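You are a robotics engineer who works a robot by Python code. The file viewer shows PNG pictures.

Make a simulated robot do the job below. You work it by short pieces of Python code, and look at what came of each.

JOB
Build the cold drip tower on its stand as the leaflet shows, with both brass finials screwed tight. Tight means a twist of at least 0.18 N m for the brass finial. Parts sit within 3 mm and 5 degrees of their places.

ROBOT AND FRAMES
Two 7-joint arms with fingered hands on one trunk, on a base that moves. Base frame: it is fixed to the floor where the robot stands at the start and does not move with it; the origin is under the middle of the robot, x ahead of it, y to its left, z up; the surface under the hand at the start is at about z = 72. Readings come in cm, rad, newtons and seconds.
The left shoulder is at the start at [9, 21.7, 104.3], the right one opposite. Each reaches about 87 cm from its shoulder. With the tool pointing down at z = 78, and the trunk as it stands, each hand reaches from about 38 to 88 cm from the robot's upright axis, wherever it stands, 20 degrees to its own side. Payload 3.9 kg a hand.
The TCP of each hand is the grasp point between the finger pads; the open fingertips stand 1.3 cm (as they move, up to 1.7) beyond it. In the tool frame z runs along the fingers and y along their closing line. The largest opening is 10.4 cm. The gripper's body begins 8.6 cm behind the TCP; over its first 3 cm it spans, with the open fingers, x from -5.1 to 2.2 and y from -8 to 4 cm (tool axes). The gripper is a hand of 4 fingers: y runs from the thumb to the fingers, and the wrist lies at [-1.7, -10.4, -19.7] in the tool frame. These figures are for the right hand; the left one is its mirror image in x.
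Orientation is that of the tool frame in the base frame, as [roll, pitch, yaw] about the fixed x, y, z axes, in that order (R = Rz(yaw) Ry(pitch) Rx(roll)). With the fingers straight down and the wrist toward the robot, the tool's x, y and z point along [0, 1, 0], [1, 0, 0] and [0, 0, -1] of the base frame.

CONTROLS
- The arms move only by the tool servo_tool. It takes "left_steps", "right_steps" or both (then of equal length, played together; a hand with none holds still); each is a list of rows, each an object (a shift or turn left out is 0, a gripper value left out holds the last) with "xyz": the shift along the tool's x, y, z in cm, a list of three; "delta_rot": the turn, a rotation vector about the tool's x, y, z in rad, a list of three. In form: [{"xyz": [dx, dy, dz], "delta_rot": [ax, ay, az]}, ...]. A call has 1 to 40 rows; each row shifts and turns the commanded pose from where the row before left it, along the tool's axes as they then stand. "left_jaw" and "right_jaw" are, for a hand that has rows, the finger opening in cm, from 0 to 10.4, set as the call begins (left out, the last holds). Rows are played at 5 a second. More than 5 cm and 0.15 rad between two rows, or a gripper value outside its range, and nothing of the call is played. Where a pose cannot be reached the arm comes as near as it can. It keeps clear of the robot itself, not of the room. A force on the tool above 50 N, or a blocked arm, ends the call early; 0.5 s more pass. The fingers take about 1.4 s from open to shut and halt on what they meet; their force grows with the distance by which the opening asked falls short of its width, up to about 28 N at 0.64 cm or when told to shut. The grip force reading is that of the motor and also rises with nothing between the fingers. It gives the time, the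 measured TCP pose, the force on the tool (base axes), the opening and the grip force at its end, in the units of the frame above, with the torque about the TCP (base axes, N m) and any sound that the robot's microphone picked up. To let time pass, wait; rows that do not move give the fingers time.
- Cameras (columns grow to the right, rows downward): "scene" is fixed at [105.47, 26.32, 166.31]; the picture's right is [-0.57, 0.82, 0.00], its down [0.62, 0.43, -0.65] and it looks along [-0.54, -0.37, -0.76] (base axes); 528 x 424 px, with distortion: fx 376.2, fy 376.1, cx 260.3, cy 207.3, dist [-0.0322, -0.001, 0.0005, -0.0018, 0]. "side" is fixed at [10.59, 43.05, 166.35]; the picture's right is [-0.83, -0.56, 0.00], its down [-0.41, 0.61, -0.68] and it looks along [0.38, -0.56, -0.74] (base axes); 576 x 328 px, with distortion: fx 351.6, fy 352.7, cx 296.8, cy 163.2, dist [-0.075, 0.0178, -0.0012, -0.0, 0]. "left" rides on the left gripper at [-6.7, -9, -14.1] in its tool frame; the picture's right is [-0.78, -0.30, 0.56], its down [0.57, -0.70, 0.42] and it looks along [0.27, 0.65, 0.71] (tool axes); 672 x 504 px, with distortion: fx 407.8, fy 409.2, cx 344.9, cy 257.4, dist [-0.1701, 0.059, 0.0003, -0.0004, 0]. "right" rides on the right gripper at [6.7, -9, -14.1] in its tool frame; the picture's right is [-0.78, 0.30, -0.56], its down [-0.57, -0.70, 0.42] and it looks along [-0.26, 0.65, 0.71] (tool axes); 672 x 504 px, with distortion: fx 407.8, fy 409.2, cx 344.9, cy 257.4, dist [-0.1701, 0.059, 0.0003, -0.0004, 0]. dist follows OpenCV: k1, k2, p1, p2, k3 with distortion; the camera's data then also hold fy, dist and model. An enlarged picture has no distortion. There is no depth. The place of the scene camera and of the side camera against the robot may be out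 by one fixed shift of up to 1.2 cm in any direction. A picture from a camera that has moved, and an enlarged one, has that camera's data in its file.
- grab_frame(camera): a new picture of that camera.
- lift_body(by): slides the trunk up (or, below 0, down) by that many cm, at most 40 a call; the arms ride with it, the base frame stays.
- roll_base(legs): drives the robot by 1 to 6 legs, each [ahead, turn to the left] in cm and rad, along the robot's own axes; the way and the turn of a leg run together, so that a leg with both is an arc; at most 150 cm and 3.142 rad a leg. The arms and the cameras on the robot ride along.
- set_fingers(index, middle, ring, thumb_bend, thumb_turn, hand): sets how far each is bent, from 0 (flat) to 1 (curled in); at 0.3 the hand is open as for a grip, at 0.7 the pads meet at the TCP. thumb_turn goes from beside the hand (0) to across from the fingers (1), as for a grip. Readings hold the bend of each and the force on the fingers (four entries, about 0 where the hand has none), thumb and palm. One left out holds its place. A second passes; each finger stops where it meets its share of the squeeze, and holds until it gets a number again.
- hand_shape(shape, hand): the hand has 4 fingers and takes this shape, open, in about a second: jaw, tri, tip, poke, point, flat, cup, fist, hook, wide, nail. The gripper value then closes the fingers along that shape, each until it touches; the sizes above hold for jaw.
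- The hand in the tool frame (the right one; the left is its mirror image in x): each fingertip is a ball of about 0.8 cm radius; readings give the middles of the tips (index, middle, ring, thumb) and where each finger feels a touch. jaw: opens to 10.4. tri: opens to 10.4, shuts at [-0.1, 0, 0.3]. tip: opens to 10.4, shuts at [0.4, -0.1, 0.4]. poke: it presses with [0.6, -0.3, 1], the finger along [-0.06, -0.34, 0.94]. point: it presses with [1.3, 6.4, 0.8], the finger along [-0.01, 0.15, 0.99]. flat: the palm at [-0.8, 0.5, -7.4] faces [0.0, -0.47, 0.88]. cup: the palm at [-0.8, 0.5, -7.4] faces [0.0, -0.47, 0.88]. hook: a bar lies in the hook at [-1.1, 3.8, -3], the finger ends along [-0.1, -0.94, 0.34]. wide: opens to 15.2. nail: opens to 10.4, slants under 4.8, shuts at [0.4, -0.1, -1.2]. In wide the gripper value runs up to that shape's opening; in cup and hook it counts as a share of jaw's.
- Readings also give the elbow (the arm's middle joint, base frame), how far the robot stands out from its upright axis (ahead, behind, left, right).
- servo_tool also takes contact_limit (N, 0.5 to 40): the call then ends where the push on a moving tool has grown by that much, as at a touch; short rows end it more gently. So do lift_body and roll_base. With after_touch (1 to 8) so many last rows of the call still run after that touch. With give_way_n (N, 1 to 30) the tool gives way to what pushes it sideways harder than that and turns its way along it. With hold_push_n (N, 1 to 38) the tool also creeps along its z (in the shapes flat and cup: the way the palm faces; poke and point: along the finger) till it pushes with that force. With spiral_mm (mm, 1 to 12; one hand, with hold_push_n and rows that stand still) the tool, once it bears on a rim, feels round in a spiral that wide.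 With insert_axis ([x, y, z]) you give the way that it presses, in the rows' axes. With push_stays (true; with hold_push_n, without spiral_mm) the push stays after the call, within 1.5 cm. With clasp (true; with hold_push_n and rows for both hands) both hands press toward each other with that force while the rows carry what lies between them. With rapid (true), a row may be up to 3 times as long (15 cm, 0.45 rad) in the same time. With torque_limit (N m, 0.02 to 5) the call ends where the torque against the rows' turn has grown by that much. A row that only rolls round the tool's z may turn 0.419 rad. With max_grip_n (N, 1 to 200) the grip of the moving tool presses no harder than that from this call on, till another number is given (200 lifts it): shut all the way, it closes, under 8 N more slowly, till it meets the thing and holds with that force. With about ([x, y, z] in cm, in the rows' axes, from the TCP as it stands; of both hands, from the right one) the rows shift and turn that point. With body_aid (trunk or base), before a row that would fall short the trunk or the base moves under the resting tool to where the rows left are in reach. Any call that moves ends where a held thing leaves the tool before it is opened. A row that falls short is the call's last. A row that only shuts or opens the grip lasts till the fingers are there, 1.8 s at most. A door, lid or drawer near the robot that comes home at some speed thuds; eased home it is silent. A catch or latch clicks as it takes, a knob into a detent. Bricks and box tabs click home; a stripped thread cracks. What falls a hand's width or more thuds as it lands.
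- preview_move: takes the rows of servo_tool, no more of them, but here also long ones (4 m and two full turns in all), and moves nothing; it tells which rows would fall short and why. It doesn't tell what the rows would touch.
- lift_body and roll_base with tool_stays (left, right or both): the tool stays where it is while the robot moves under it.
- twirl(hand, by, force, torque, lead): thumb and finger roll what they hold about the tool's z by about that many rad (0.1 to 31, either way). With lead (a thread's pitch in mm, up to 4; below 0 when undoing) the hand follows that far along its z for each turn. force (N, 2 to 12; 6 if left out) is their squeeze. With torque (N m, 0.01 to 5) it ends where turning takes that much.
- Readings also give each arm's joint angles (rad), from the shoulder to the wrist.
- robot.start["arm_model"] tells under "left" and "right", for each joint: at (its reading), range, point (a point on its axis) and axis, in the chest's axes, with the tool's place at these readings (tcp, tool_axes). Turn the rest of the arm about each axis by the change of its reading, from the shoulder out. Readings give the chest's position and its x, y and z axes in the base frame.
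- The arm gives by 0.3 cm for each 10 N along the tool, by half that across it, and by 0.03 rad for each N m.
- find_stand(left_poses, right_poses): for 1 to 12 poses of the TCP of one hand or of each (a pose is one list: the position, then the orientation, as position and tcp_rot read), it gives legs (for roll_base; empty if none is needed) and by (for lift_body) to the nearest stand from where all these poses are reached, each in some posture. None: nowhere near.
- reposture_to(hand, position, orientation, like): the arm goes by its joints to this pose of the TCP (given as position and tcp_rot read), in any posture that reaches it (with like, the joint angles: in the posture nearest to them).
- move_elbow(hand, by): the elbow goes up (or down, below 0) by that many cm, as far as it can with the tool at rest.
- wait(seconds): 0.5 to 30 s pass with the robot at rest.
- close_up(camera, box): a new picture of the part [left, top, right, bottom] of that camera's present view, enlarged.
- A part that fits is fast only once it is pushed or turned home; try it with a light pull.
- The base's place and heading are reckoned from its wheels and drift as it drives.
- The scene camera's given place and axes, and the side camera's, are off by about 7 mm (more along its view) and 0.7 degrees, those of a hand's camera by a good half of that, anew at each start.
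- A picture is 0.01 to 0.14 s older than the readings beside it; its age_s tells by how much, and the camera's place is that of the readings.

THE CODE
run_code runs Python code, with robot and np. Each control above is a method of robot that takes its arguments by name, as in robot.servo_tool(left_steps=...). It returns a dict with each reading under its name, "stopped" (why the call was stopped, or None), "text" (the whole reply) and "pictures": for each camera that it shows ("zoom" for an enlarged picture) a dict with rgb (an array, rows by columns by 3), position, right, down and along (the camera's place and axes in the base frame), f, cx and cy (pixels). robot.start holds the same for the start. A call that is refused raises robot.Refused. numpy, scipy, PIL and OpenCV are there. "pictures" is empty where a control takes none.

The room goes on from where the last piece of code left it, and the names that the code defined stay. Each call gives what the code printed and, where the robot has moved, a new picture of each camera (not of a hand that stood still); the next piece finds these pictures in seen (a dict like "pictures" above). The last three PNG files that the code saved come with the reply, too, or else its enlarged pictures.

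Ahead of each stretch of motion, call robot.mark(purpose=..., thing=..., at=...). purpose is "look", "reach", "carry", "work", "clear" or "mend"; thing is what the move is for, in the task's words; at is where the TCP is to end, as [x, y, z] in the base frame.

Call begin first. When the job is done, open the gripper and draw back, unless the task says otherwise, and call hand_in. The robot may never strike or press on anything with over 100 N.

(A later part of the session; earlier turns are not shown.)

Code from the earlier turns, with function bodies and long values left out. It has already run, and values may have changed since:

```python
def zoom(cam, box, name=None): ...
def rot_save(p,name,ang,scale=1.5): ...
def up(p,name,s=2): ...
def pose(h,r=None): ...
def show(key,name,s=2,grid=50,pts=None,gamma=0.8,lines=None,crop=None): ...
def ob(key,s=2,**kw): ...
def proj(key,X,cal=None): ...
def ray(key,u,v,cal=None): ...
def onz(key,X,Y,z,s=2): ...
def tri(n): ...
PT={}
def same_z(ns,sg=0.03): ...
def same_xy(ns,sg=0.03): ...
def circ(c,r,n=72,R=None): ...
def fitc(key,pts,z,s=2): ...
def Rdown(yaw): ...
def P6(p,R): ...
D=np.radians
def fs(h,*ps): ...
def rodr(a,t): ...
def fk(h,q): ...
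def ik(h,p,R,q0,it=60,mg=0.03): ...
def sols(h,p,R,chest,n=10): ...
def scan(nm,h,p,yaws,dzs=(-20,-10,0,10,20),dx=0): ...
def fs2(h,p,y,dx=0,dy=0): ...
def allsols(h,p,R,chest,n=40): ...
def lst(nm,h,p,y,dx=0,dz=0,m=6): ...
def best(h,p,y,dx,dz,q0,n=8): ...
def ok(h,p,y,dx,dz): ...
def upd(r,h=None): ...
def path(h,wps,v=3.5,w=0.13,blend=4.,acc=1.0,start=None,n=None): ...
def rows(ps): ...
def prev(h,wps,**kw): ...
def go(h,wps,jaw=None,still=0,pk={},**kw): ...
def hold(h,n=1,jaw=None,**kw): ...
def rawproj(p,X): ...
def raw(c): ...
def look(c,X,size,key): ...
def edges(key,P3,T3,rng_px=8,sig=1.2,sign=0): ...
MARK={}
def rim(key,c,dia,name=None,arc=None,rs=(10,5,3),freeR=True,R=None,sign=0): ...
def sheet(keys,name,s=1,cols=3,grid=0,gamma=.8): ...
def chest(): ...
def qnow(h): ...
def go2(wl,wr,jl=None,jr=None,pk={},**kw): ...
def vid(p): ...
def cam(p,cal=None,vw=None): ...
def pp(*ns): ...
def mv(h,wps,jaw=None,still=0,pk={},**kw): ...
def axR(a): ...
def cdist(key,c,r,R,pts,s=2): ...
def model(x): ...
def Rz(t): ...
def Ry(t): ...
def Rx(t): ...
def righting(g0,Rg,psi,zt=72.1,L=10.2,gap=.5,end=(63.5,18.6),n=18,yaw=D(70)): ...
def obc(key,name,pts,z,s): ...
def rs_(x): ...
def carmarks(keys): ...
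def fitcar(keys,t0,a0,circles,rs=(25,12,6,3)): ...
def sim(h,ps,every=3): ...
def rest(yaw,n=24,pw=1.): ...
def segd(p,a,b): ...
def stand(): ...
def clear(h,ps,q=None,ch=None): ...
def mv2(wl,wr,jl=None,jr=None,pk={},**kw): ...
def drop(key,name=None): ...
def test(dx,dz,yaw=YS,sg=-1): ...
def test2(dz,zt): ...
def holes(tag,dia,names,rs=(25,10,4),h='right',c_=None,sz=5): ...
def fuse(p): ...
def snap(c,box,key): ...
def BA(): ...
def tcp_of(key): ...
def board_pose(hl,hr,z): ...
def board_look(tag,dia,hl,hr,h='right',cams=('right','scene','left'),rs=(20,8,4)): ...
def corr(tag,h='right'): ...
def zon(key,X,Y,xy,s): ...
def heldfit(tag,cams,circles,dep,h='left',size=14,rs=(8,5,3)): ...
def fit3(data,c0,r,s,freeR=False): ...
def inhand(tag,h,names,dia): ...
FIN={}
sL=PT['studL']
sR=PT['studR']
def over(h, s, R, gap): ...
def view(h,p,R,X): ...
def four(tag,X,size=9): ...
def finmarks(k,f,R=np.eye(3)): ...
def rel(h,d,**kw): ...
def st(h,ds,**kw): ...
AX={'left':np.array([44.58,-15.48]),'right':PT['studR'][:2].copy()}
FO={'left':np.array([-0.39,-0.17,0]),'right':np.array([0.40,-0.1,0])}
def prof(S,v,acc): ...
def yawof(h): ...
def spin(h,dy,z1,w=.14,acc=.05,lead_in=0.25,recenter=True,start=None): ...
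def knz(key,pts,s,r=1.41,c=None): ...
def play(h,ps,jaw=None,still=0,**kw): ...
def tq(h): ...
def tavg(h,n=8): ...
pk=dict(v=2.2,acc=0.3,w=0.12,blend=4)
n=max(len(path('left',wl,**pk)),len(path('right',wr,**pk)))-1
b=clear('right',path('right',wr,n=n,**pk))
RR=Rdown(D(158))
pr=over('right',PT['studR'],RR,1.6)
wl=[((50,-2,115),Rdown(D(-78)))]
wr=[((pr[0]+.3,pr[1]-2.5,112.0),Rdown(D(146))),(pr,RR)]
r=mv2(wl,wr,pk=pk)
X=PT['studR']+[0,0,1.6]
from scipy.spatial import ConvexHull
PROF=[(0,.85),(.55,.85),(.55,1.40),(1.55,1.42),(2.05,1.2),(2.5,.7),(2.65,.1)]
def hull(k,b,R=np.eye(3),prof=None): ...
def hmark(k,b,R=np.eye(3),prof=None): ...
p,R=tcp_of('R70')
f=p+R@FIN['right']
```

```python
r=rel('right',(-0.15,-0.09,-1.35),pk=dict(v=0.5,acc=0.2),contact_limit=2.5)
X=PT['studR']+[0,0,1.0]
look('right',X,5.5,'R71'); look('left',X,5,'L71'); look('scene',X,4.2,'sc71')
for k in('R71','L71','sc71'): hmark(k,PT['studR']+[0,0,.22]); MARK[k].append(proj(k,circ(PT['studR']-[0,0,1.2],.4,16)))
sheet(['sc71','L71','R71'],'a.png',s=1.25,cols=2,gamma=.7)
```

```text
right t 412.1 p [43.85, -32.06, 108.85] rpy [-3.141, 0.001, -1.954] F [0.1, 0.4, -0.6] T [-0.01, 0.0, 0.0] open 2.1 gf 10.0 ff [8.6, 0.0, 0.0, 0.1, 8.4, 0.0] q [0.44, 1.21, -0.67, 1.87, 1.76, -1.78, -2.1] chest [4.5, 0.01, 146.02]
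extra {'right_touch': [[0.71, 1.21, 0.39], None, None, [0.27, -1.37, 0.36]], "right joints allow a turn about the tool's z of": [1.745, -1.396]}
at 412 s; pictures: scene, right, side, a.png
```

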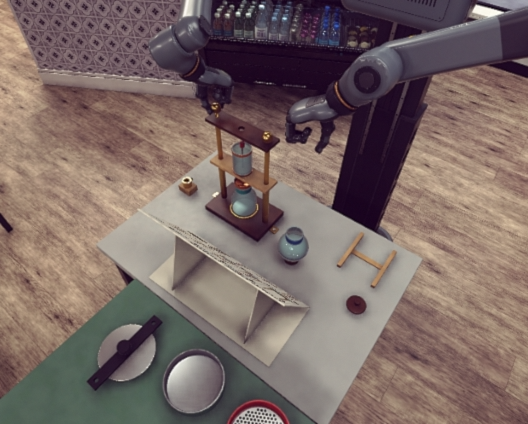

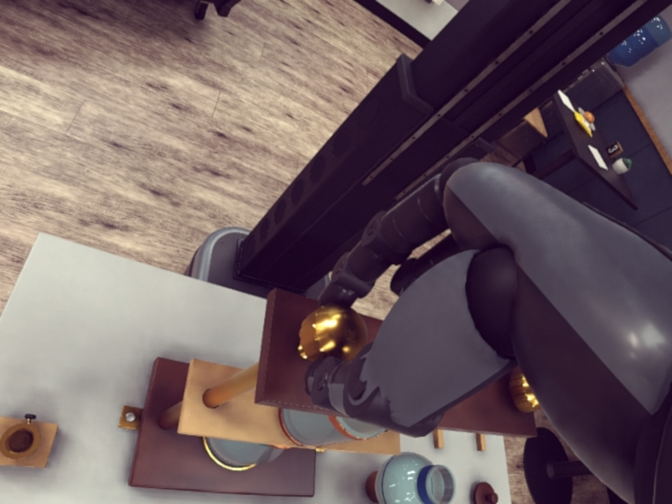

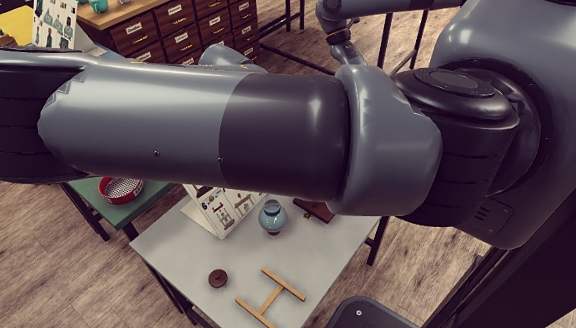

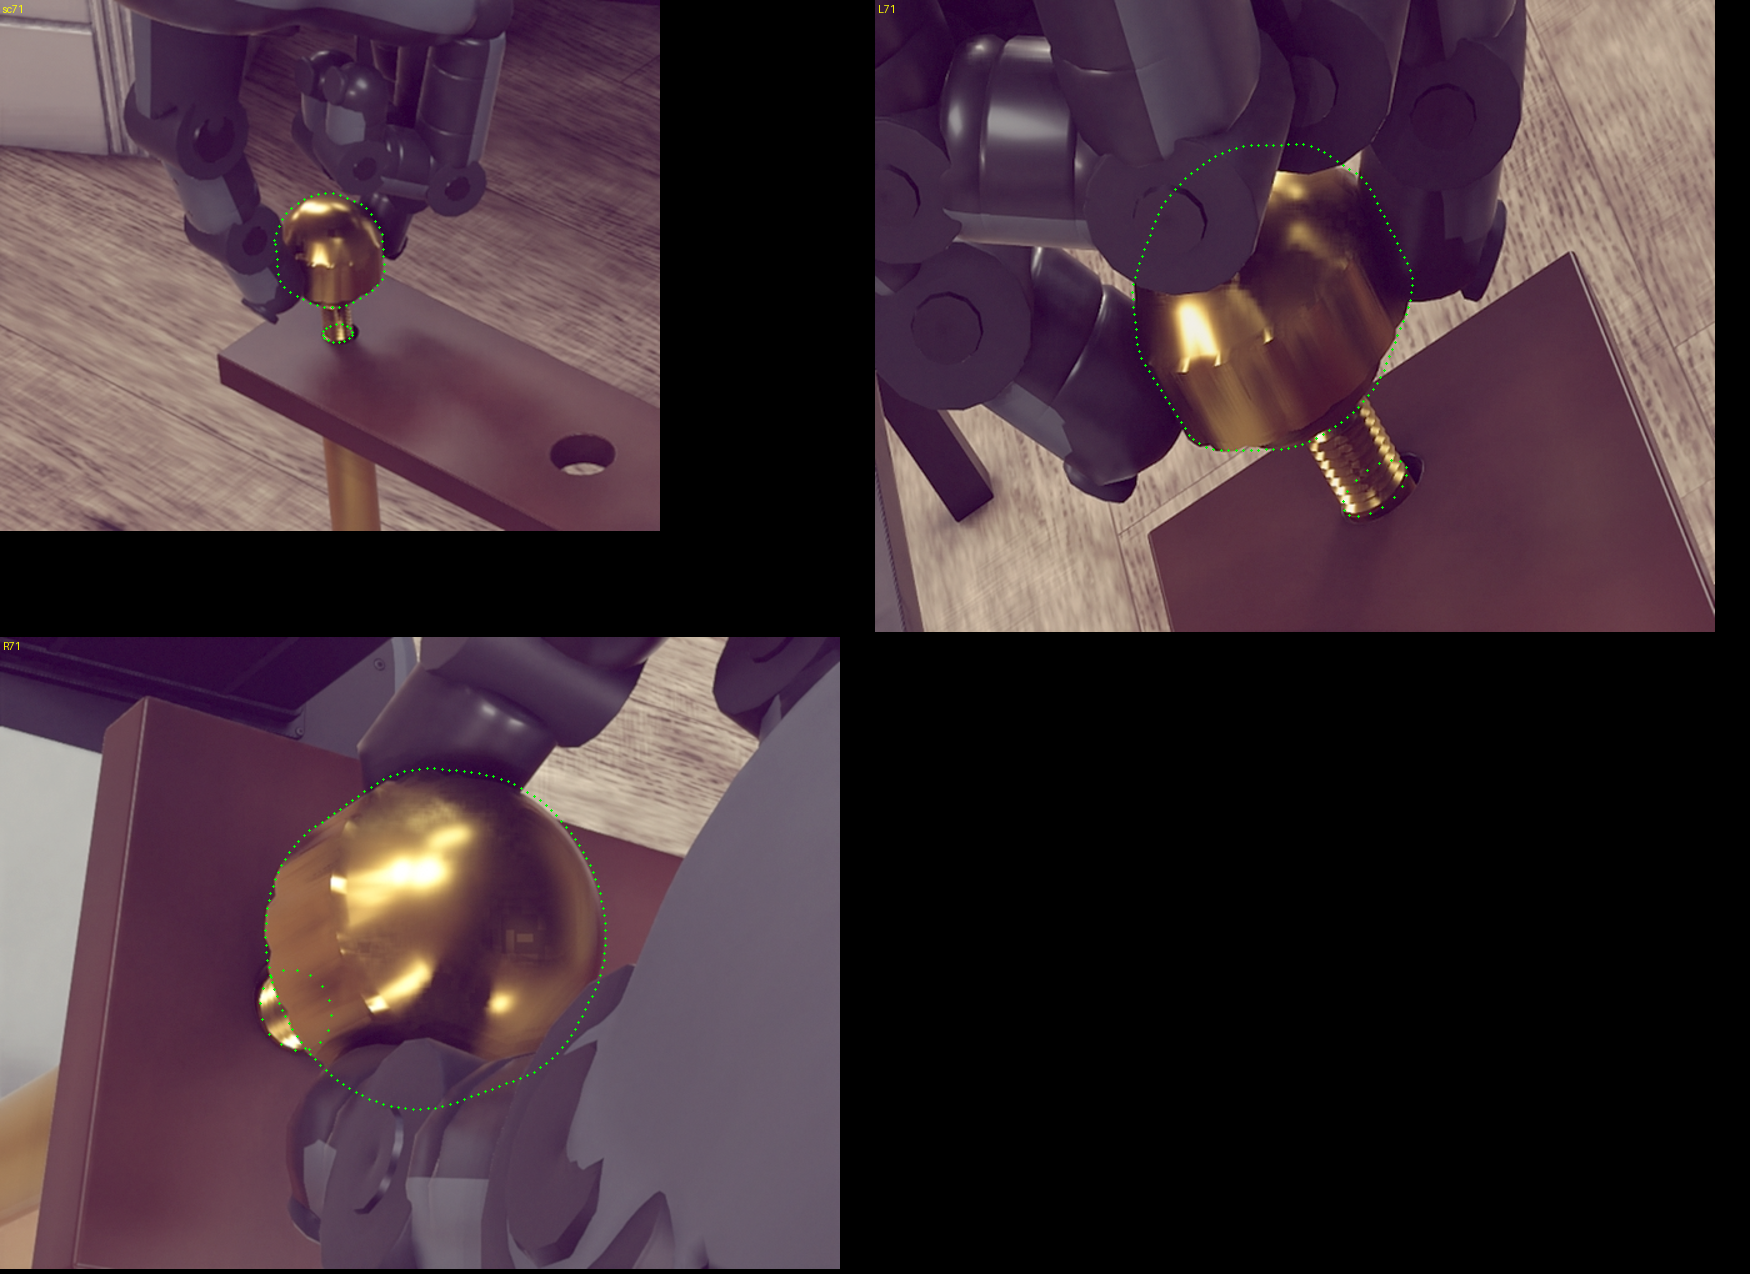

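```python
r=st('right',[(0,0,-0.1)]+[(0,0,-0.14)]*5+[(0,0,-0.07)]*7,contact_limit=2.5)
look('right',X,5.5,'R72'); look('left',X,5,'L72'); look('scene',X,4.2,'sc72')
for k in('R72','L72','sc72'): hmark(k,np.r_[PT['studR'][:2],106.45])
sheet(['sc72','L72','R72'],'a.png',s=1.25,cols=2,gamma=.7)
```

```text
right t 415.5 p [43.74, -32.12, 107.69] rpy [3.14, 0.001, -1.954] F [0.2, 0.6, -1.1] T [0.01, 0.02, 0.01] open 2.08 gf 10.3 ff [8.9, 0.1, 0.0, 0.0, 9.2, 0.0] q [0.43, 1.19, -0.69, 1.86, 1.74, -1.77, -2.11] chest [4.5, -0.0, 146.01]
STOPPED: stopped in row 13 (right hand): the force on the tool changed by as much as was asked; the commanded pose now lies on the row's line, as far along as the tool got
extra {'right_touch': [[0.72, 1.13, 0.41], None, None, [0.19, -1.49, 0.28]], "right joints allow a turn about the tool's z of": [1.745, -1.396], 'stopped in row 13 (right hand)': "the force on the tool changed by as much as was asked; the commanded pose now lies on the row's line, as far along as the tool got"}
at 415 s; pictures: scene, right, side, a.png
```

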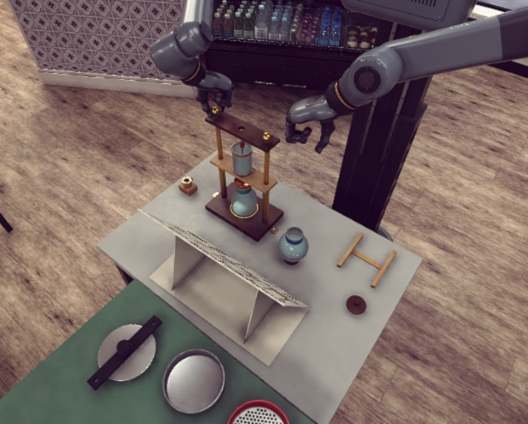

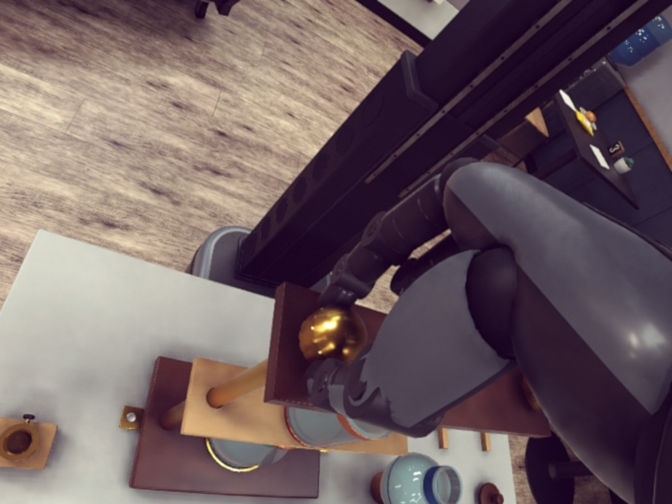

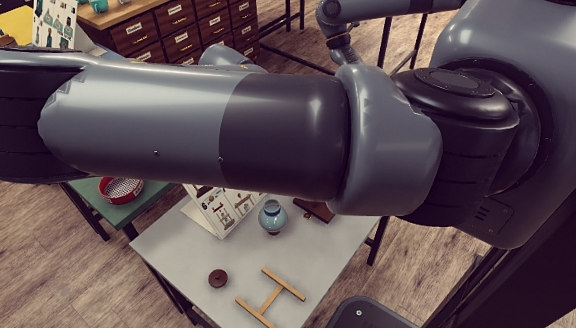

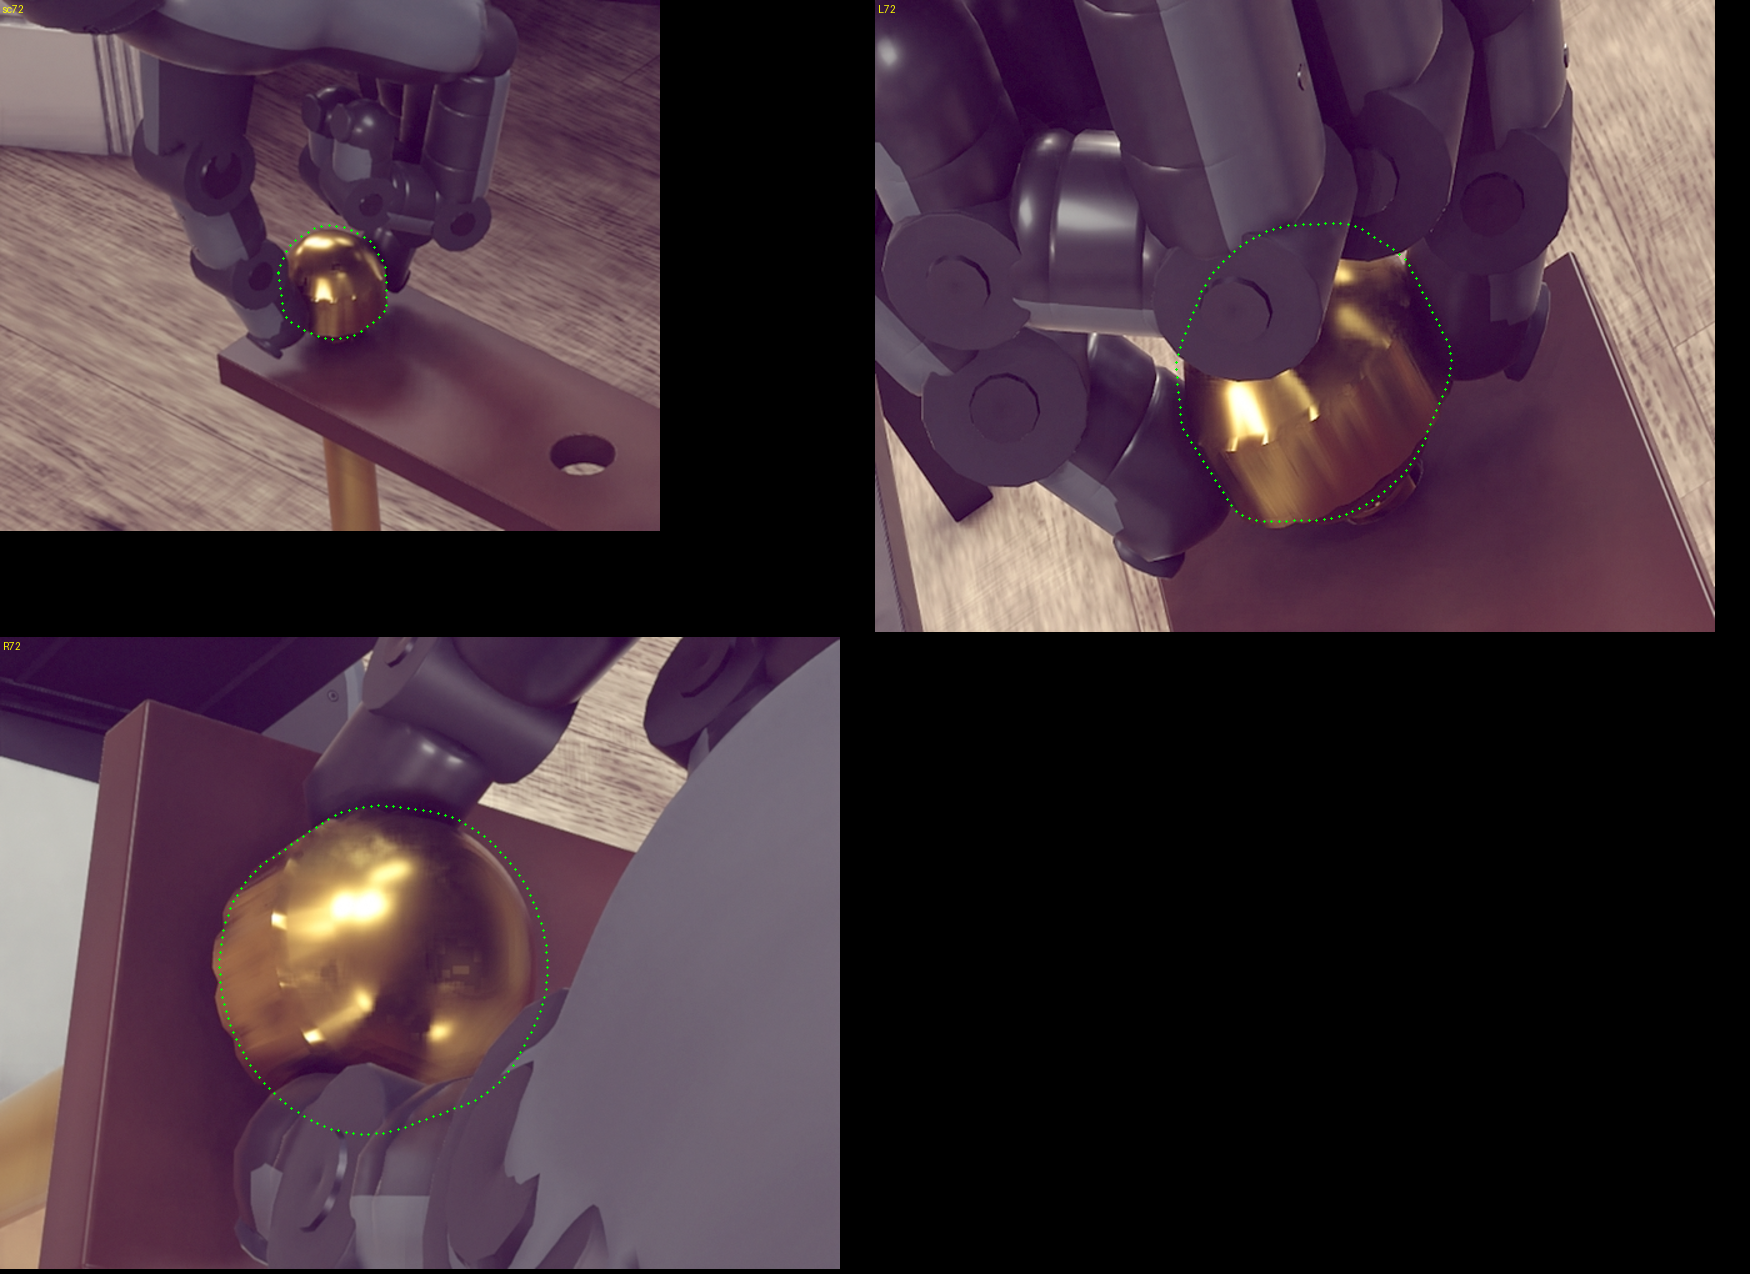

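```python
robot.mark(purpose='work',thing='right brass finial',at=[43.7,-32.4,107.4])
p,R=pose('right'); print((p+R@FO['right'])[:2],AX['right'])
ps=spin('right',D(-168),p[2]-0.06,w=.14,acc=.04,recenter=False)
ps=[ps[0]]+[(q-[0,0,min(.08,.03*(i+1))],R_) for i,(q,R_) in enumerate(ps[1:])]
a=clear('right',ps)
r=play('right',ps,torque_limit=0.15)
print('axis torque',tq('right'),'yaw',np.degrees(yawof('right')))
look('right',X,5.5,'R73'); look('left',X,5,'L73'); look('scene',X,4.2,'sc73')
for k in('R73','L73','sc73'): hmark(k,np.r_[PT['studR'][:2],106.35])
sheet(['sc73','L73','R73'],'a.png',s=1.25,cols=2,gamma=.7)
```

```text
[ 43.683 -32.528] [ 43.755 -32.409]
min link-axis to post 20.8 max err 0.02 min|q6| 0.23 max q step 0.49 end q [-0.55  1.06 -0.24  2.35  0.16 -0.96  1.03] elbow [  2. -47. 133.]
right t 420.7 p [43.83, -32.77, 107.74] rpy [-3.138, -0.001, 1.399] F [0.8, 1.6, 0.0] T [-0.02, -0.03, 0.0] open 2.11 gf 10.1 ff [9.6, 0.1, 0.1, 0.1, 8.8, 0.0] q [-0.55, 1.0, -0.22, 2.36, 0.16, -0.99, 0.96] chest [4.59, 0.17, 146.0]
extra {'right_touch': [[0.64, 1.09, 0.4], None, None, [0.28, -1.33, 0.25]], "right joints allow a turn about the tool's z of": [1.745, -0.873]}
axis torque 0.004 yaw -9.842998616458573
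at 421 s; pictures: scene, right, side, a.png
```

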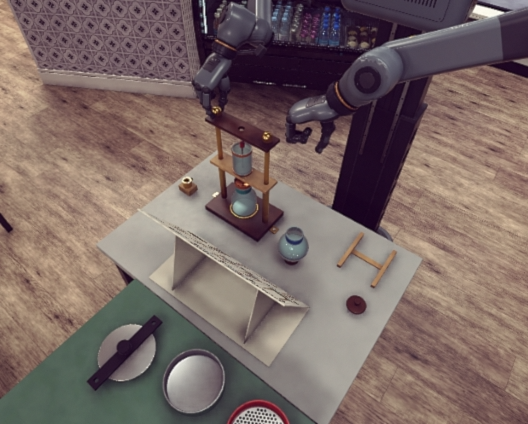

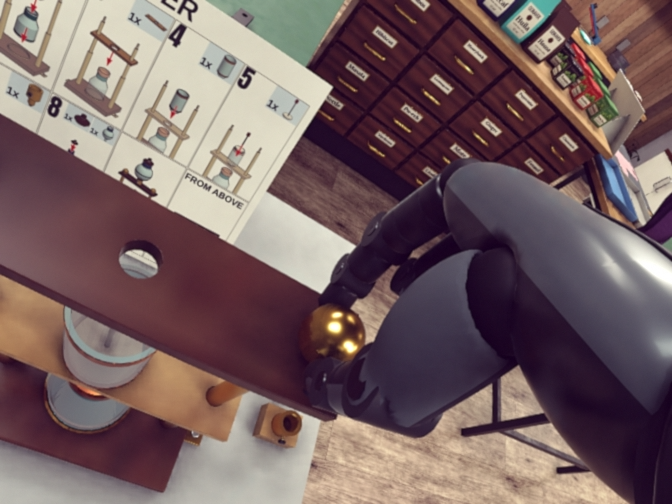

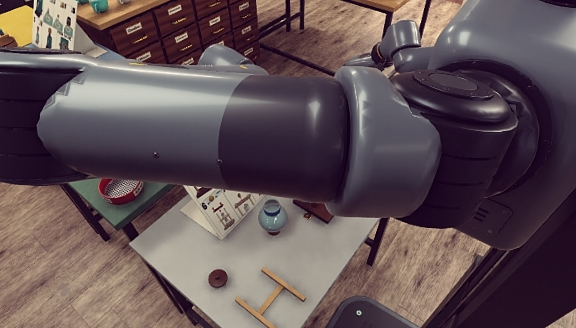

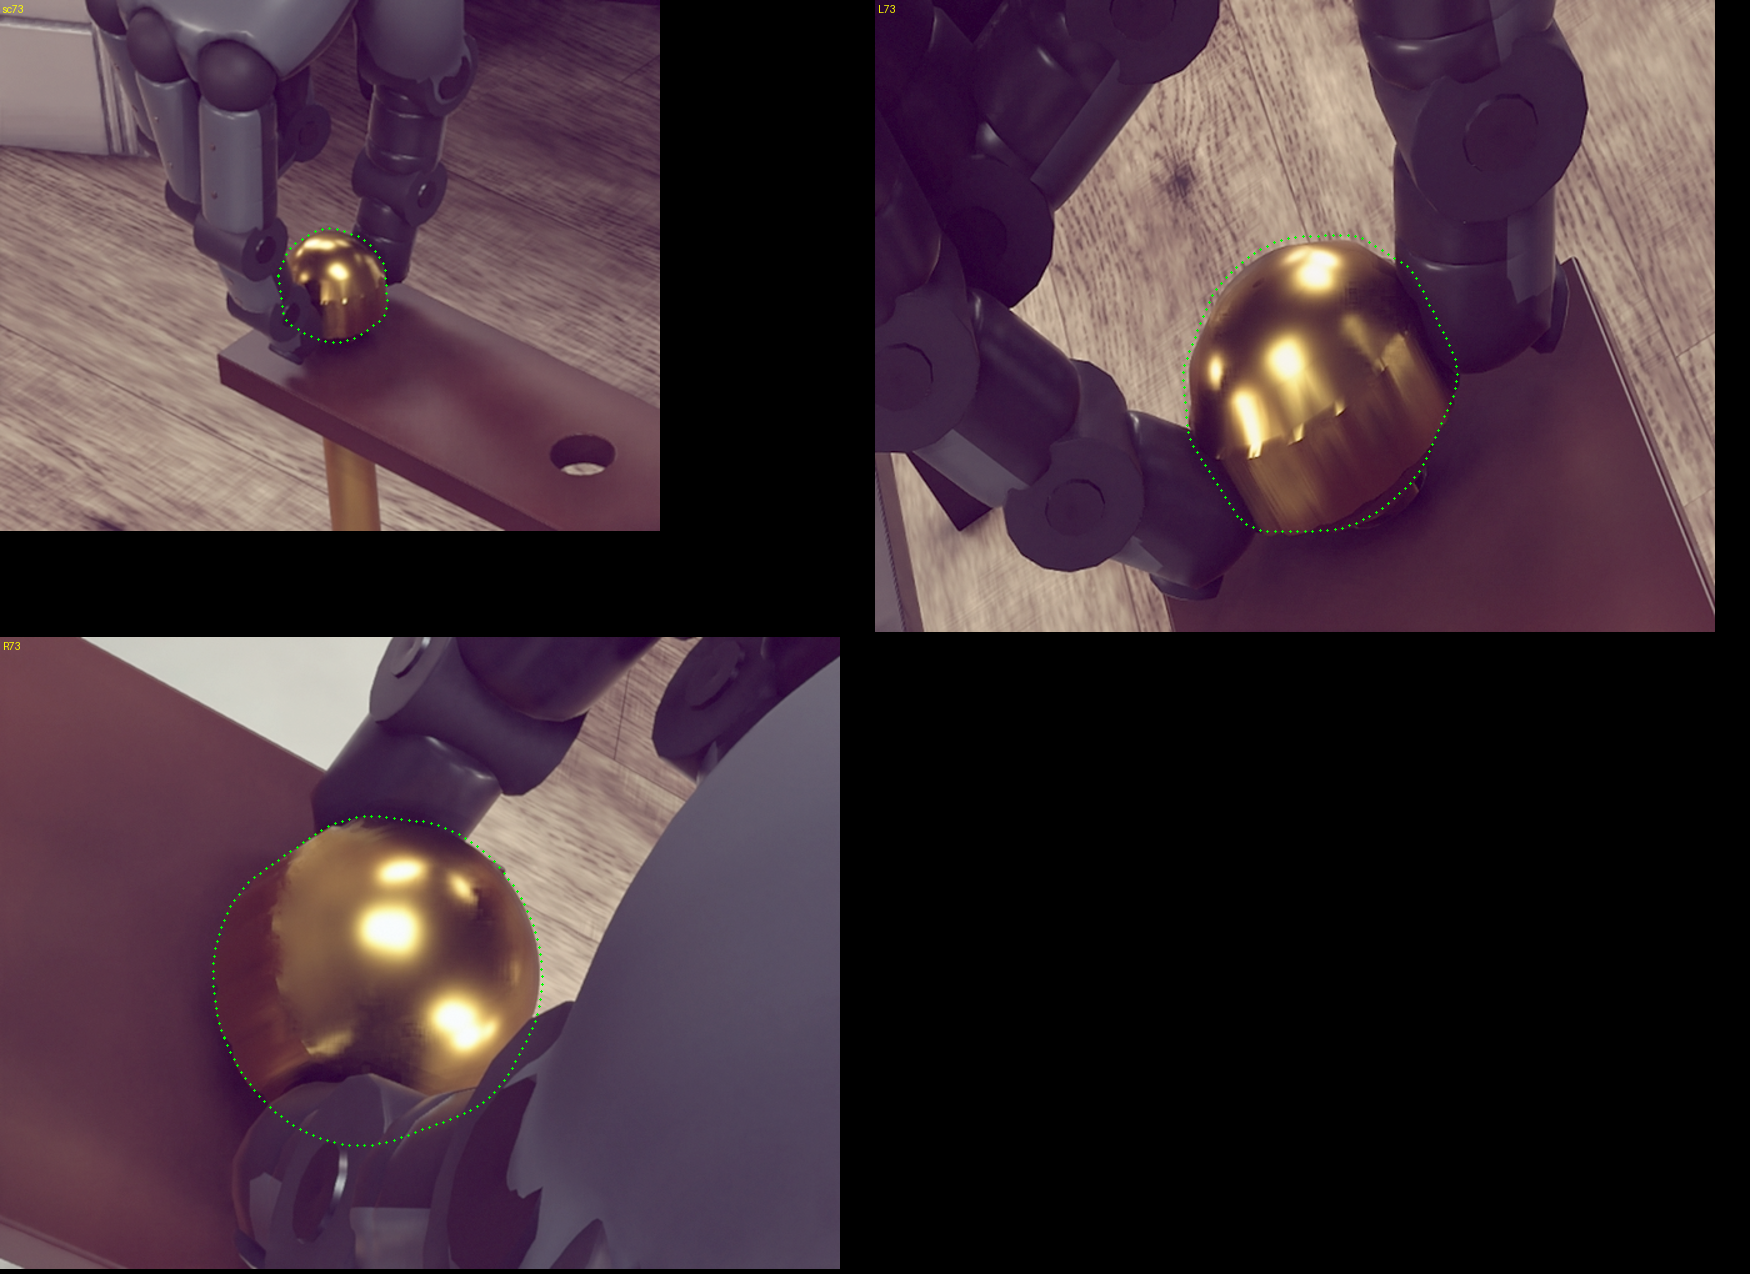

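```python
p,R=pose('right'); print((p+R@FO['right'])[:2])
AX['right']=np.array([43.74,-32.44])
q=qnow('right'); stt=pose('right')
for i in range(3):
    for dy in (D(172),D(-172)):
        ps=spin('right',dy,107.6,w=.14,start=stt); b=clear('right',ps,q=q); q=b[-1,3:10]; stt=ps[-1]
        if i==0: print(np.round(b[::3,3:],2))
```

```text
[ 43.8   -32.359]
min link-axis to post 20.9 max err 0.02 min|q6| 0.24 max q step 0.44 end q [ 0.49  1.22 -0.77  1.86  1.75 -1.76 -2.16] elbow [ 23. -48. 137.]
[[ -0.56   1.02  -0.21   2.36   0.19  -0.96   0.94   1.32 -45.9  132.46  20.89   0.02]
 [ -0.6    1.26  -0.15   2.32   0.48  -0.66   0.65   3.32 -49.06 138.36  20.86   0.  ]
 [ -0.46   1.7   -0.32   2.27   0.98  -0.27   0.22  10.57 -51.06 148.27  20.93   0.  ]
 [ -0.04   1.72  -0.53   2.16   1.95  -0.49  -0.9   13.78 -50.98 148.7   21.1    0.  ]
 [  0.06   1.55  -0.5    2.02   2.03  -0.9   -1.31  14.96 -50.96 144.28  21.1    0.  ]
 [  0.22   1.42  -0.56   1.92   1.98  -1.24  -1.59  17.54 -50.18 140.86  21.1    0.  ]
 [  0.36   1.31  -0.64   1.86   1.9   -1.51  -1.84  20.45 -48.99 138.72  21.09   0.  ]
 [  0.46   1.23  -0.74   1.85   1.78  -1.72  -2.09  22.85 -47.81 137.55  21.09   0.  ]]
min link-axis to post 20.8 max err 0.01 min|q6| 0.18 max q step 0.6 end q [-0.54  1.19 -0.27  2.35  0.15 -0.91  1.16] elbow [  3. -48. 136.]
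[[  0.48   1.22  -0.76   1.86   1.76  -1.75  -2.14  23.25 -47.59 137.4   21.09   0.01]
 [  0.4    1.28  -0.67   1.85   1.86  -1.59  -1.92  21.32 -48.57 138.2   21.09   0.  ]
 [  0.26   1.37  -0.58   1.89   1.95  -1.34  -1.67  18.48 -49.8  139.93  21.1    0.  ]
 [  0.1    1.5   -0.5    1.98   2.01  -1.02  -1.4   15.61 -50.76 142.79  21.1    0.  ]
 [ -0.04   1.65  -0.48   2.11   2.    -0.64  -1.06  13.78 -51.09 146.91  21.1    0.  ]
 [ -0.11   1.81  -0.63   2.27   1.4   -0.22  -0.19  13.35 -50.73 150.81  21.04   0.01]
 [ -0.57   1.58  -0.27   2.28   0.44  -0.4    0.82   7.93 -50.98 145.56  20.81   0.  ]
 [ -0.57   1.26  -0.25   2.34   0.21  -0.8    1.08   3.68 -49.01 137.86  20.81   0.  ]]
min link-axis to post 20.8 max err 0.02 min|q6| 0.16 max q step 0.62 end q [ 0.63  1.29 -0.95  1.87  1.83 -1.66 -2.18] elbow [ 25. -48. 140.]
min link-axis to post 20.8 max err 0.02 min|q6| 0.11 max q step 0.8 end q [-0.48  1.46 -0.4   2.35  0.09 -0.82  1.45] elbow [  7. -51. 142.]
min link-axis to post 20.8 max err 0.01 min|q6| 0.09 max q step 0.83 end q [ 0.91  1.36 -1.31  1.87  1.95 -1.52 -2.23] elbow [ 27. -47. 145.]
min link-axis to post 20.8 max err 0.02 min|q6| 0.05 max q step 1.02 end q [-0.34  1.64 -0.58  2.34  0.03 -0.77  1.67] elbow [ 10. -51. 146.]
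at 421 s; pictures: none, as the robot has not moved
```

```python
def lower_elbow(h,q,by,ch=None):
    p,R,P,A=fk(h,q); z0=P[3][2]; q=q.copy()
    for i in range(400):
        pp_,RR_,P,A=fk(h,q); J=np.r_[np.cross(A,pp_-P).T,30*A.T]; n=np.linalg.svd(J)[2][-1]
        dzv=(fk(h,q+1e-3*n)[2][3][2]-P[3][2]); n*=np.sign(dzv*by)
        if abs(P[3][2]-z0)>=abs(by): break
        q,_=ik(h,p,R,q+0.01*n)
    return q
for by in (-8,-11):
    q=lower_elbow('right',qnow('right'),by); stt=pose('right'); print(by,np.round(q,2))
    for i in range(4):
        for dy in (D(172),D(-172)):
            ps=spin('right',dy,107.6,w=.14,start=stt); b=clear('right',ps,q=q); q=b[-1,3:10]; stt=ps[-1]
```

```text
-8 [-0.53  0.56 -0.11  2.35  0.14 -1.13  0.54]
min link-axis to post 20.9 max err 0.02 min|q6| 0.86 max q step 0.18 end q [ 0.34  1.09 -0.56  1.86  1.63 -1.9  -2.15] elbow [ 22. -46. 133.]
min link-axis to post 20.8 max err 0.01 min|q6| 0.74 max q step 0.21 end q [-0.55  0.69 -0.14  2.35  0.15 -1.08  0.66] elbow [ -1. -39. 126.]
min link-axis to post 20.8 max err 0.01 min|q6| 0.68 max q step 0.22 end q [ 0.38  1.13 -0.61  1.86  1.66 -1.86 -2.15] elbow [ 22. -47. 135.]
min link-axis to post 20.8 max err 0.01 min|q6| 0.54 max q step 0.27 end q [-0.55  0.82 -0.17  2.35  0.16 -1.04  0.79] elbow [ -0. -42. 128.]
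min link-axis to post 20.8 max err 0.02 min|q6| 0.45 max q step 0.3 end q [ 0.42  1.16 -0.67  1.86  1.69 -1.83 -2.15] elbow [ 23. -47. 136.]
min link-axis to post 20.8 max err 0.02 min|q6| 0.33 max q step 0.4 end q [-0.56  0.95 -0.2   2.35  0.16 -1.    0.91] elbow [  1. -45. 131.]
min link-axis to post 20.8 max err 0.02 min|q6| 0.27 max q step 0.41 end q [ 0.46  1.2  -0.73  1.86  1.73 -1.78 -2.16] elbow [ 23. -47. 137.]
min link-axis to post 20.8 max err 0.01 min|q6| 0.21 max q step 0.54 end q [-0.55  1.11 -0.25  2.35  0.15 -0.94  1.08] elbow [  2. -47. 134.]
-11 [-0.51  0.33 -0.06  2.35  0.1  -1.2   0.33]
min link-axis to post 21.0 max err 0.02 min|q6| 1.09 max q step 0.16 end q [ 0.28  1.   -0.45  1.85  1.55 -1.99 -2.14] elbow [ 21. -45. 131.]
min link-axis to post 20.9 max err 0.01 min|q6| 1.02 max q step 0.16 end q [-0.52  0.43 -0.08  2.35  0.12 -1.16  0.42] elbow [ -1. -33. 122.]
min link-axis to post 20.9 max err 0.01 min|q6| 0.99 max q step 0.16 end q [ 0.31  1.04 -0.5   1.86  1.59 -1.95 -2.14] elbow [ 21. -46. 132.]
min link-axis to post 20.8 max err 0.01 min|q6| 0.91 max q step 0.18 end q [-0.54  0.55 -0.11  2.35  0.14 -1.13  0.53] elbow [ -1. -36. 124.]
min link-axis to post 20.8 max err 0.01 min|q6| 0.86 max q step 0.18 end q [ 0.34  1.09 -0.56  1.86  1.63 -1.9  -2.14] elbow [ 22. -46. 133.]
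min link-axis to post 20.8 max err 0.01 min|q6| 0.75 max q step 0.21 end q [-0.55  0.68 -0.14  2.35  0.15 -1.09  0.65] elbow [ -1. -39. 126.]
min link-axis to post 20.8 max err 0.01 min|q6| 0.69 max q step 0.21 end q [ 0.38  1.13 -0.61  1.86  1.66 -1.86 -2.15] elbow [ 22. -47. 134.]
min link-axis to post 20.8 max err 0.01 min|q6| 0.55 max q step 0.27 end q [-0.55  0.81 -0.17  2.35  0.16 -1.04  0.78] elbow [ -0. -42. 128.]
at 421 s; pictures: none, as the robot has not moved
```

```python
def windback(h,y1,z):
    y=yawof(h); dy=(y1-y)%(2*np.pi)
    ps=spin(h,dy,z,w=.148,acc=.06); b=clear(h,ps)
    if np.abs(np.diff(b[:,3:10],axis=0)).max()>0.33: raise RuntimeError('wrist near singular')
    return play(h,ps,jaw=4.2,contact_limit=6)
def stroke(h,dy,grip,tl,w=.14):
    r=hold(h,4,jaw=0,max_grip_n=grip)
    if not(1.6<r[h+'_opening']<2.7) or np.linalg.norm(r[h+'_ft_force'])>8: raise RuntimeError('grip off')
    p,R=pose(h); ps=spin(h,dy,p[2]+0.125*dy/6.283,w=w,acc=.045,recenter=False); b=clear(h,ps)
    r=play(h,ps,torque_limit=tl); print('axis torque',tq(h),'yaw',round(np.degrees(yawof(h)),1)); return r
r=hold('right',3,jaw=4.2)
r=upd(robot.move_elbow(hand='right',by=-9),'right'); print(r['right_elbow'])
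r=windback('right',D(162),107.6)
r=stroke('right',D(-172),10,0.15)
look('right',X,5.5,'R74'); look('left',X,5,'L74'); look('scene',X,4.2,'sc74')
for k in('R74','L74','sc74'): hmark(k,np.r_[PT['studR'][:2],106.29])
sheet(['sc74','L74','R74'],'a.png',s=.85,cols=3,gamma=.7)
```

```text
right t 422.3 p [43.64, -32.91, 107.7] rpy [-3.136, 0.0, 1.401] F [0.2, 0.6, -0.2] T [0.03, 0.02, 0.0] open 4.26 gf 0.1 ff [0.0, 0.0, 0.0, 0.1, 0.1, 0.1] q [-0.55, 1.0, -0.22, 2.36, 0.16, -0.99, 0.96] chest [4.49, 0.02, 146.0]
extra {'left_mean force': [0.14, -0.08, -0.05], 'right_mean force': [0.64, 0.7, 0.07], "right joints allow a turn about the tool's z of": [1.745, -0.873]}
right t 423.6 p [43.76, -32.81, 107.79] rpy [-3.138, 0.0, 1.401] F [0.3, 0.1, -0.6] T [-0.01, 0.0, -0.01] open 4.26 gf 0.0 ff [0.1, 0.0, 0.0, 0.1, 0.0, 0.0] q [-0.53, 0.51, -0.1, 2.35, 0.13, -1.14, 0.49] chest [4.42, 0.1, 146.16]
[-1.47, -35.24, 122.75]
min link-axis to post 21.0 max err 0.02 min|q6| 0.91 max q step 0.17 end q [ 0.34  1.07 -0.54  1.85  1.61 -1.92 -2.14] elbow [ 22. -46. 133.]
right t 428.5 p [43.76, -31.94, 107.37] rpy [-3.138, 0.002, -1.89] F [0.4, -0.1, -0.1] T [-0.03, 0.01, -0.02] open 4.26 gf 0.1 ff [0.0, 0.0, 0.1, 0.1, 0.0, 0.1] q [0.43, 1.17, -0.69, 1.86, 1.7, -1.8, -2.15] chest [4.33, -0.02, 145.97]
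extra {"right joints allow a turn about the tool's z of": [1.92, -1.222]}
right t 430.8 p [43.76, -31.98, 107.45] rpy [-3.138, 0.002, -1.89] F [-2.6, -0.4, 0.0] T [-0.01, 0.08, -0.02] open 2.04 gf 9.2 ff [10.1, 0.0, 0.0, 0.0, 7.4, 0.0] q [0.43, 1.17, -0.68, 1.86, 1.7, -1.81, -2.14] chest [4.28, 0.06, 145.99]
extra {'left_mean force': [-0.14, 0.06, 0.03], 'right_mean force': [-1.23, -0.08, 0.32], 'right_touch': [[0.57, 1.3, 0.46], None, None, [0.21, -1.56, 0.19]], "right joints allow a turn about the tool's z of": [1.92, -1.222]}
min link-axis to post 20.6 max err 0.01 min|q6| 0.31 max q step 0.4 end q [-0.54  0.96 -0.22  2.34  0.15 -0.99  0.94] elbow [  1. -45. 131.]
right t 436.2 p [43.86, -32.81, 107.28] rpy [3.136, -0.001, 1.387] F [0.8, -2.0, 0.5] T [-0.01, -0.04, 0.04] open 2.09 gf 9.8 ff [9.2, 0.0, 0.1, 0.0, 8.7, 0.0] q [-0.55, 0.92, -0.22, 2.34, 0.13, -1.0, 0.91] chest [4.5, -0.12, 146.12]
extra {'right_touch': [[0.6, 1.13, 0.54], None, None, [0.31, -1.56, 0.19]], "right joints allow a turn about the tool's z of": [1.745, -0.873]}
axis torque 0.043 yaw -10.5
at 436 s; pictures: scene, right, side, a.png
```

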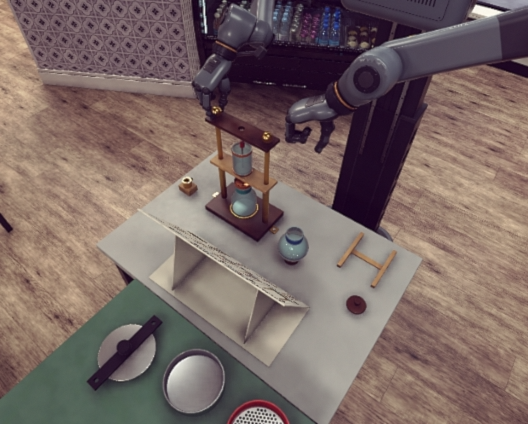

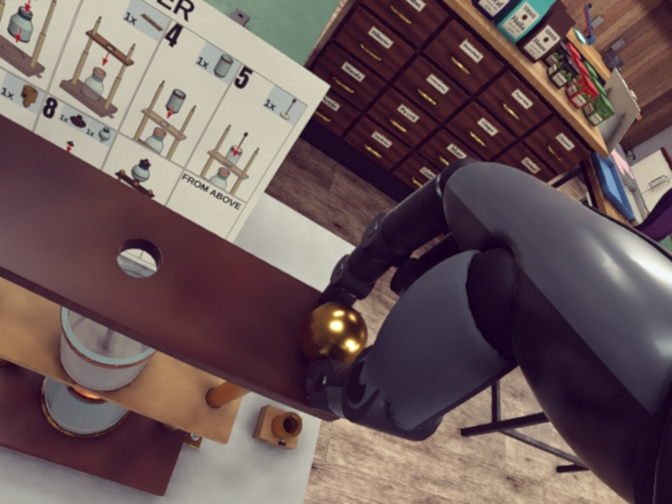

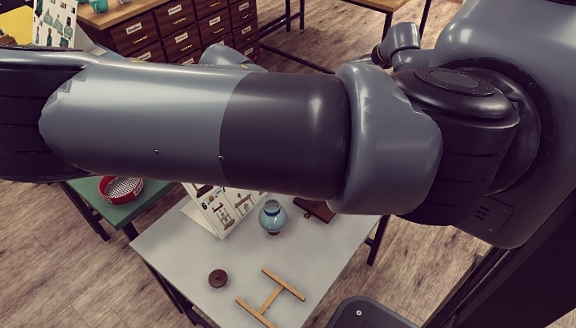

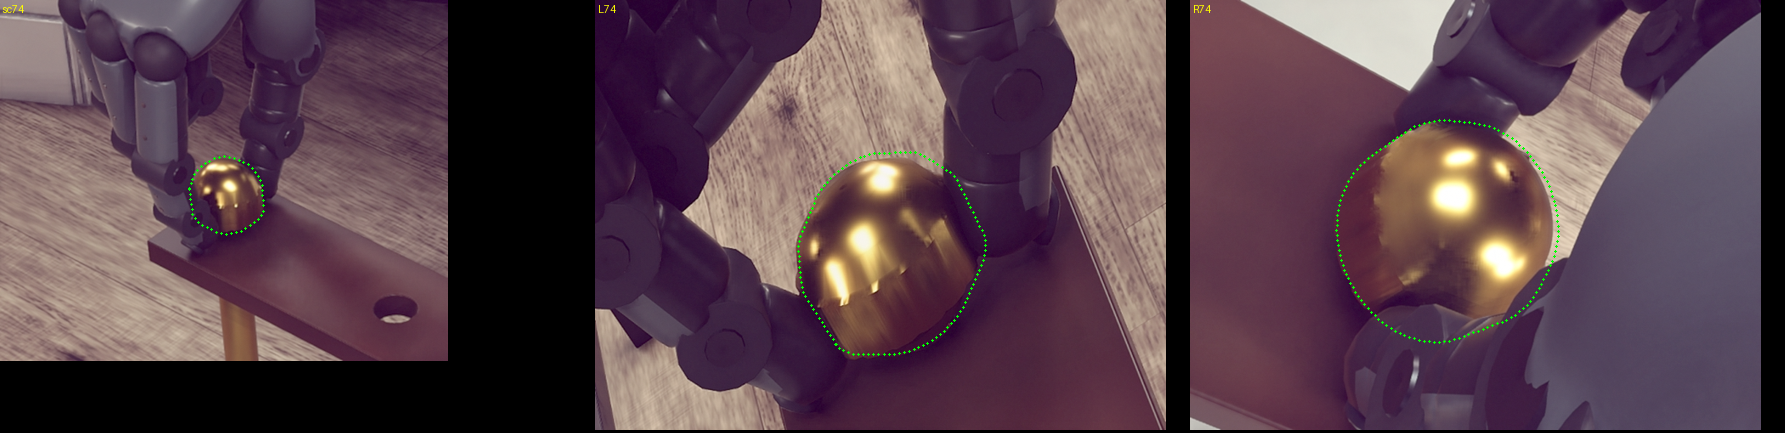

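```python
def windback(h,y1,z):
    y=yawof(h); dy=(y1-y)%(2*np.pi)
    ps=spin(h,dy,z,w=.148,acc=.06); ps=[ps[0]]*2+ps
    return play(h,ps,jaw=4.2,contact_limit=6)
for i in range(3):
    r=windback('right',D(162),107.6)
    if r['stopped']: break
    r=stroke('right',D(-172),12,0.15)
    if r['stopped']: break
look('right',X,5.5,'R75'); look('left',X,5,'L75'); look('scene',X,4.2,'sc75')
for k in('R75','L75','sc75'): hmark(k,np.r_[PT['studR'][:2],106.0])
sheet(['sc75','L75','R75'],'a.png',s=.85,cols=3,gamma=.7)
```

```text
right t 442.5 p [43.57, -31.97, 107.73] rpy [3.14, -0.003, -1.88] F [-0.1, -0.3, 0.0] T [0.0, 0.02, 0.01] open 4.39 gf 0.0 ff [0.1, 0.1, 0.0, 0.0, 0.0, 0.0] q [0.44, 1.18, -0.69, 1.87, 1.71, -1.81, -2.15] chest [4.48, -0.11, 146.14]
extra {"right joints allow a turn about the tool's z of": [1.92, -1.222]}
right t 444.6 p [43.62, -32.03, 107.76] rpy [3.14, -0.003, -1.88] F [1.2, -0.1, 2.3] T [0.03, 0.02, 0.03] open 2.05 gf 7.2 ff [6.1, 0.0, 0.1, 0.0, 5.9, 0.0] q [0.44, 1.18, -0.7, 1.86, 1.71, -1.81, -2.15] chest [4.46, -0.12, 146.14]
extra {'left_mean force': [0.03, 0.05, 0.0], 'right_mean force': [-0.1, -0.06, 0.37], 'right_touch': [[0.56, 1.07, 0.42], None, None, [0.21, -1.74, 0.29]], "right joints allow a turn about the tool's z of": [1.92, -1.222]}
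min link-axis to post 21.0 max err 0.01 min|q6| 0.28 max q step 0.43 end q [-0.55  1.02 -0.23  2.36  0.15 -0.98  0.98] elbow [  1. -46. 132.]
right t 449.9 p [43.78, -32.87, 107.67] rpy [-3.137, -0.003, 1.401] F [4.1, -1.2, -0.3] T [-0.04, -0.07, 0.03] open 2.18 gf 11.8 ff [12.7, 0.1, 0.1, 0.0, 9.8, 0.0] q [-0.55, 1.02, -0.22, 2.36, 0.17, -0.98, 0.98] chest [4.57, -0.06, 145.94]
extra {'right_touch': [[0.62, 1.16, 0.43], None, None, [0.21, -1.46, 0.16]], "right joints allow a turn about the tool's z of": [1.745, -0.873]}
axis torque 0.046 yaw -9.7
right t 457.1 p [43.6, -31.81, 107.74] rpy [-3.138, 0.001, -1.885] F [0.1, -0.3, 0.1] T [0.02, 0.02, 0.0] open 4.16 gf 0.1 ff [0.0, 0.0, 0.1, 0.1, 0.0, 0.0] q [0.47, 1.21, -0.74, 1.88, 1.74, -1.78, -2.14] chest [4.44, 0.02, 145.83]
extra {"right joints allow a turn about the tool's z of": [1.92, -1.222]}
right t 459.4 p [43.58, -31.81, 107.71] rpy [-3.137, -0.001, -1.887] F [0.3, 0.7, -0.2] T [-0.02, 0.01, 0.0] open 2.09 gf 5.4 ff [5.3, 0.1, 0.0, 0.0, 4.9, 0.0] q [0.47, 1.21, -0.74, 1.88, 1.74, -1.78, -2.14] chest [4.43, 0.03, 145.83]
extra {'left_mean force': [-0.09, 0.07, -0.11], 'right_mean force': [-0.24, 0.49, -0.02], 'right_touch': [[0.9, 1.08, 0.32], None, None, [0.23, -1.64, 0.25]], "right joints allow a turn about the tool's z of": [1.92, -1.222]}
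min link-axis to post 20.9 max err 0.02 min|q6| 0.2 max q step 0.54 end q [-0.55  1.12 -0.26  2.36  0.14 -0.95  1.1 ] elbow [  2. -47. 134.]
right t 464.7 p [43.77, -33.04, 107.66] rpy [3.137, 0.004, 1.396] F [3.7, -9.0, 1.2] T [-0.02, -0.03, -0.02] open 2.08 gf 12.3 ff [13.3, 0.0, 0.0, 0.0, 11.1, 0.0] q [-0.55, 1.06, -0.24, 2.35, 0.15, -0.96, 1.03] chest [4.53, -0.18, 146.11]
extra {'right_touch': [[0.82, 1.15, 0.37], None, None, [0.3, -1.49, 0.09]], "right joints allow a turn about the tool's z of": [1.745, -0.873]}
axis torque -0.007 yaw -10.0
right t 472.2 p [43.6, -31.39, 107.47] rpy [3.136, 0.002, -1.885] F [0.2, -0.5, 0.2] T [0.0, 0.01, -0.02] open 4.32 gf 0.1 ff [0.1, 0.0, 0.0, 0.0, 0.1, 0.0] q [0.51, 1.22, -0.8, 1.87, 1.76, -1.75, -2.15] chest [4.53, -0.0, 145.97]
extra {"right joints allow a turn about the tool's z of": [1.92, -1.222]}
right t 474.5 p [43.59, -31.36, 107.47] rpy [3.136, 0.0, -1.887] F [-0.5, 0.8, -0.2] T [-0.02, 0.0, -0.03] open 1.94 gf 11.1 ff [9.2, 0.0, 0.0, 0.0, 7.4, 0.0] q [0.51, 1.22, -0.8, 1.87, 1.76, -1.74, -2.14] chest [4.53, 0.02, 145.97]
extra {'left_mean force': [0.15, -0.04, 0.13], 'right_mean force': [-0.14, 0.31, 0.18], 'right_touch': [[0.79, 0.88, 0.37], None, None, [0.39, -1.56, 0.26]], "right joints allow a turn about the tool's z of": [1.92, -1.222]}
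min link-axis to post 20.6 max err 0.02 min|q6| 0.19 max q step 0.55 end q [-0.52  1.2  -0.31  2.36  0.13 -0.93  1.19] elbow [  4. -49. 136.]
right t 480.1 p [43.79, -33.16, 107.56] rpy [3.141, 0.003, 1.39] F [3.5, -14.8, 1.0] T [-0.01, -0.09, 0.02] open 1.99 gf 12.0 ff [14.1, 0.0, 0.0, 0.0, 13.0, 0.0] q [-0.53, 1.12, -0.27, 2.35, 0.14, -0.95, 1.1] chest [4.55, -0.35, 146.17]
extra {'right_touch': [[0.83, 1.16, 0.39], None, None, [0.07, -1.51, 0.26]], "right joints allow a turn about the tool's z of": [1.745, -0.873]}
axis torque 0.03 yaw -10.4
at 480 s; pictures: scene, side, a.png
```

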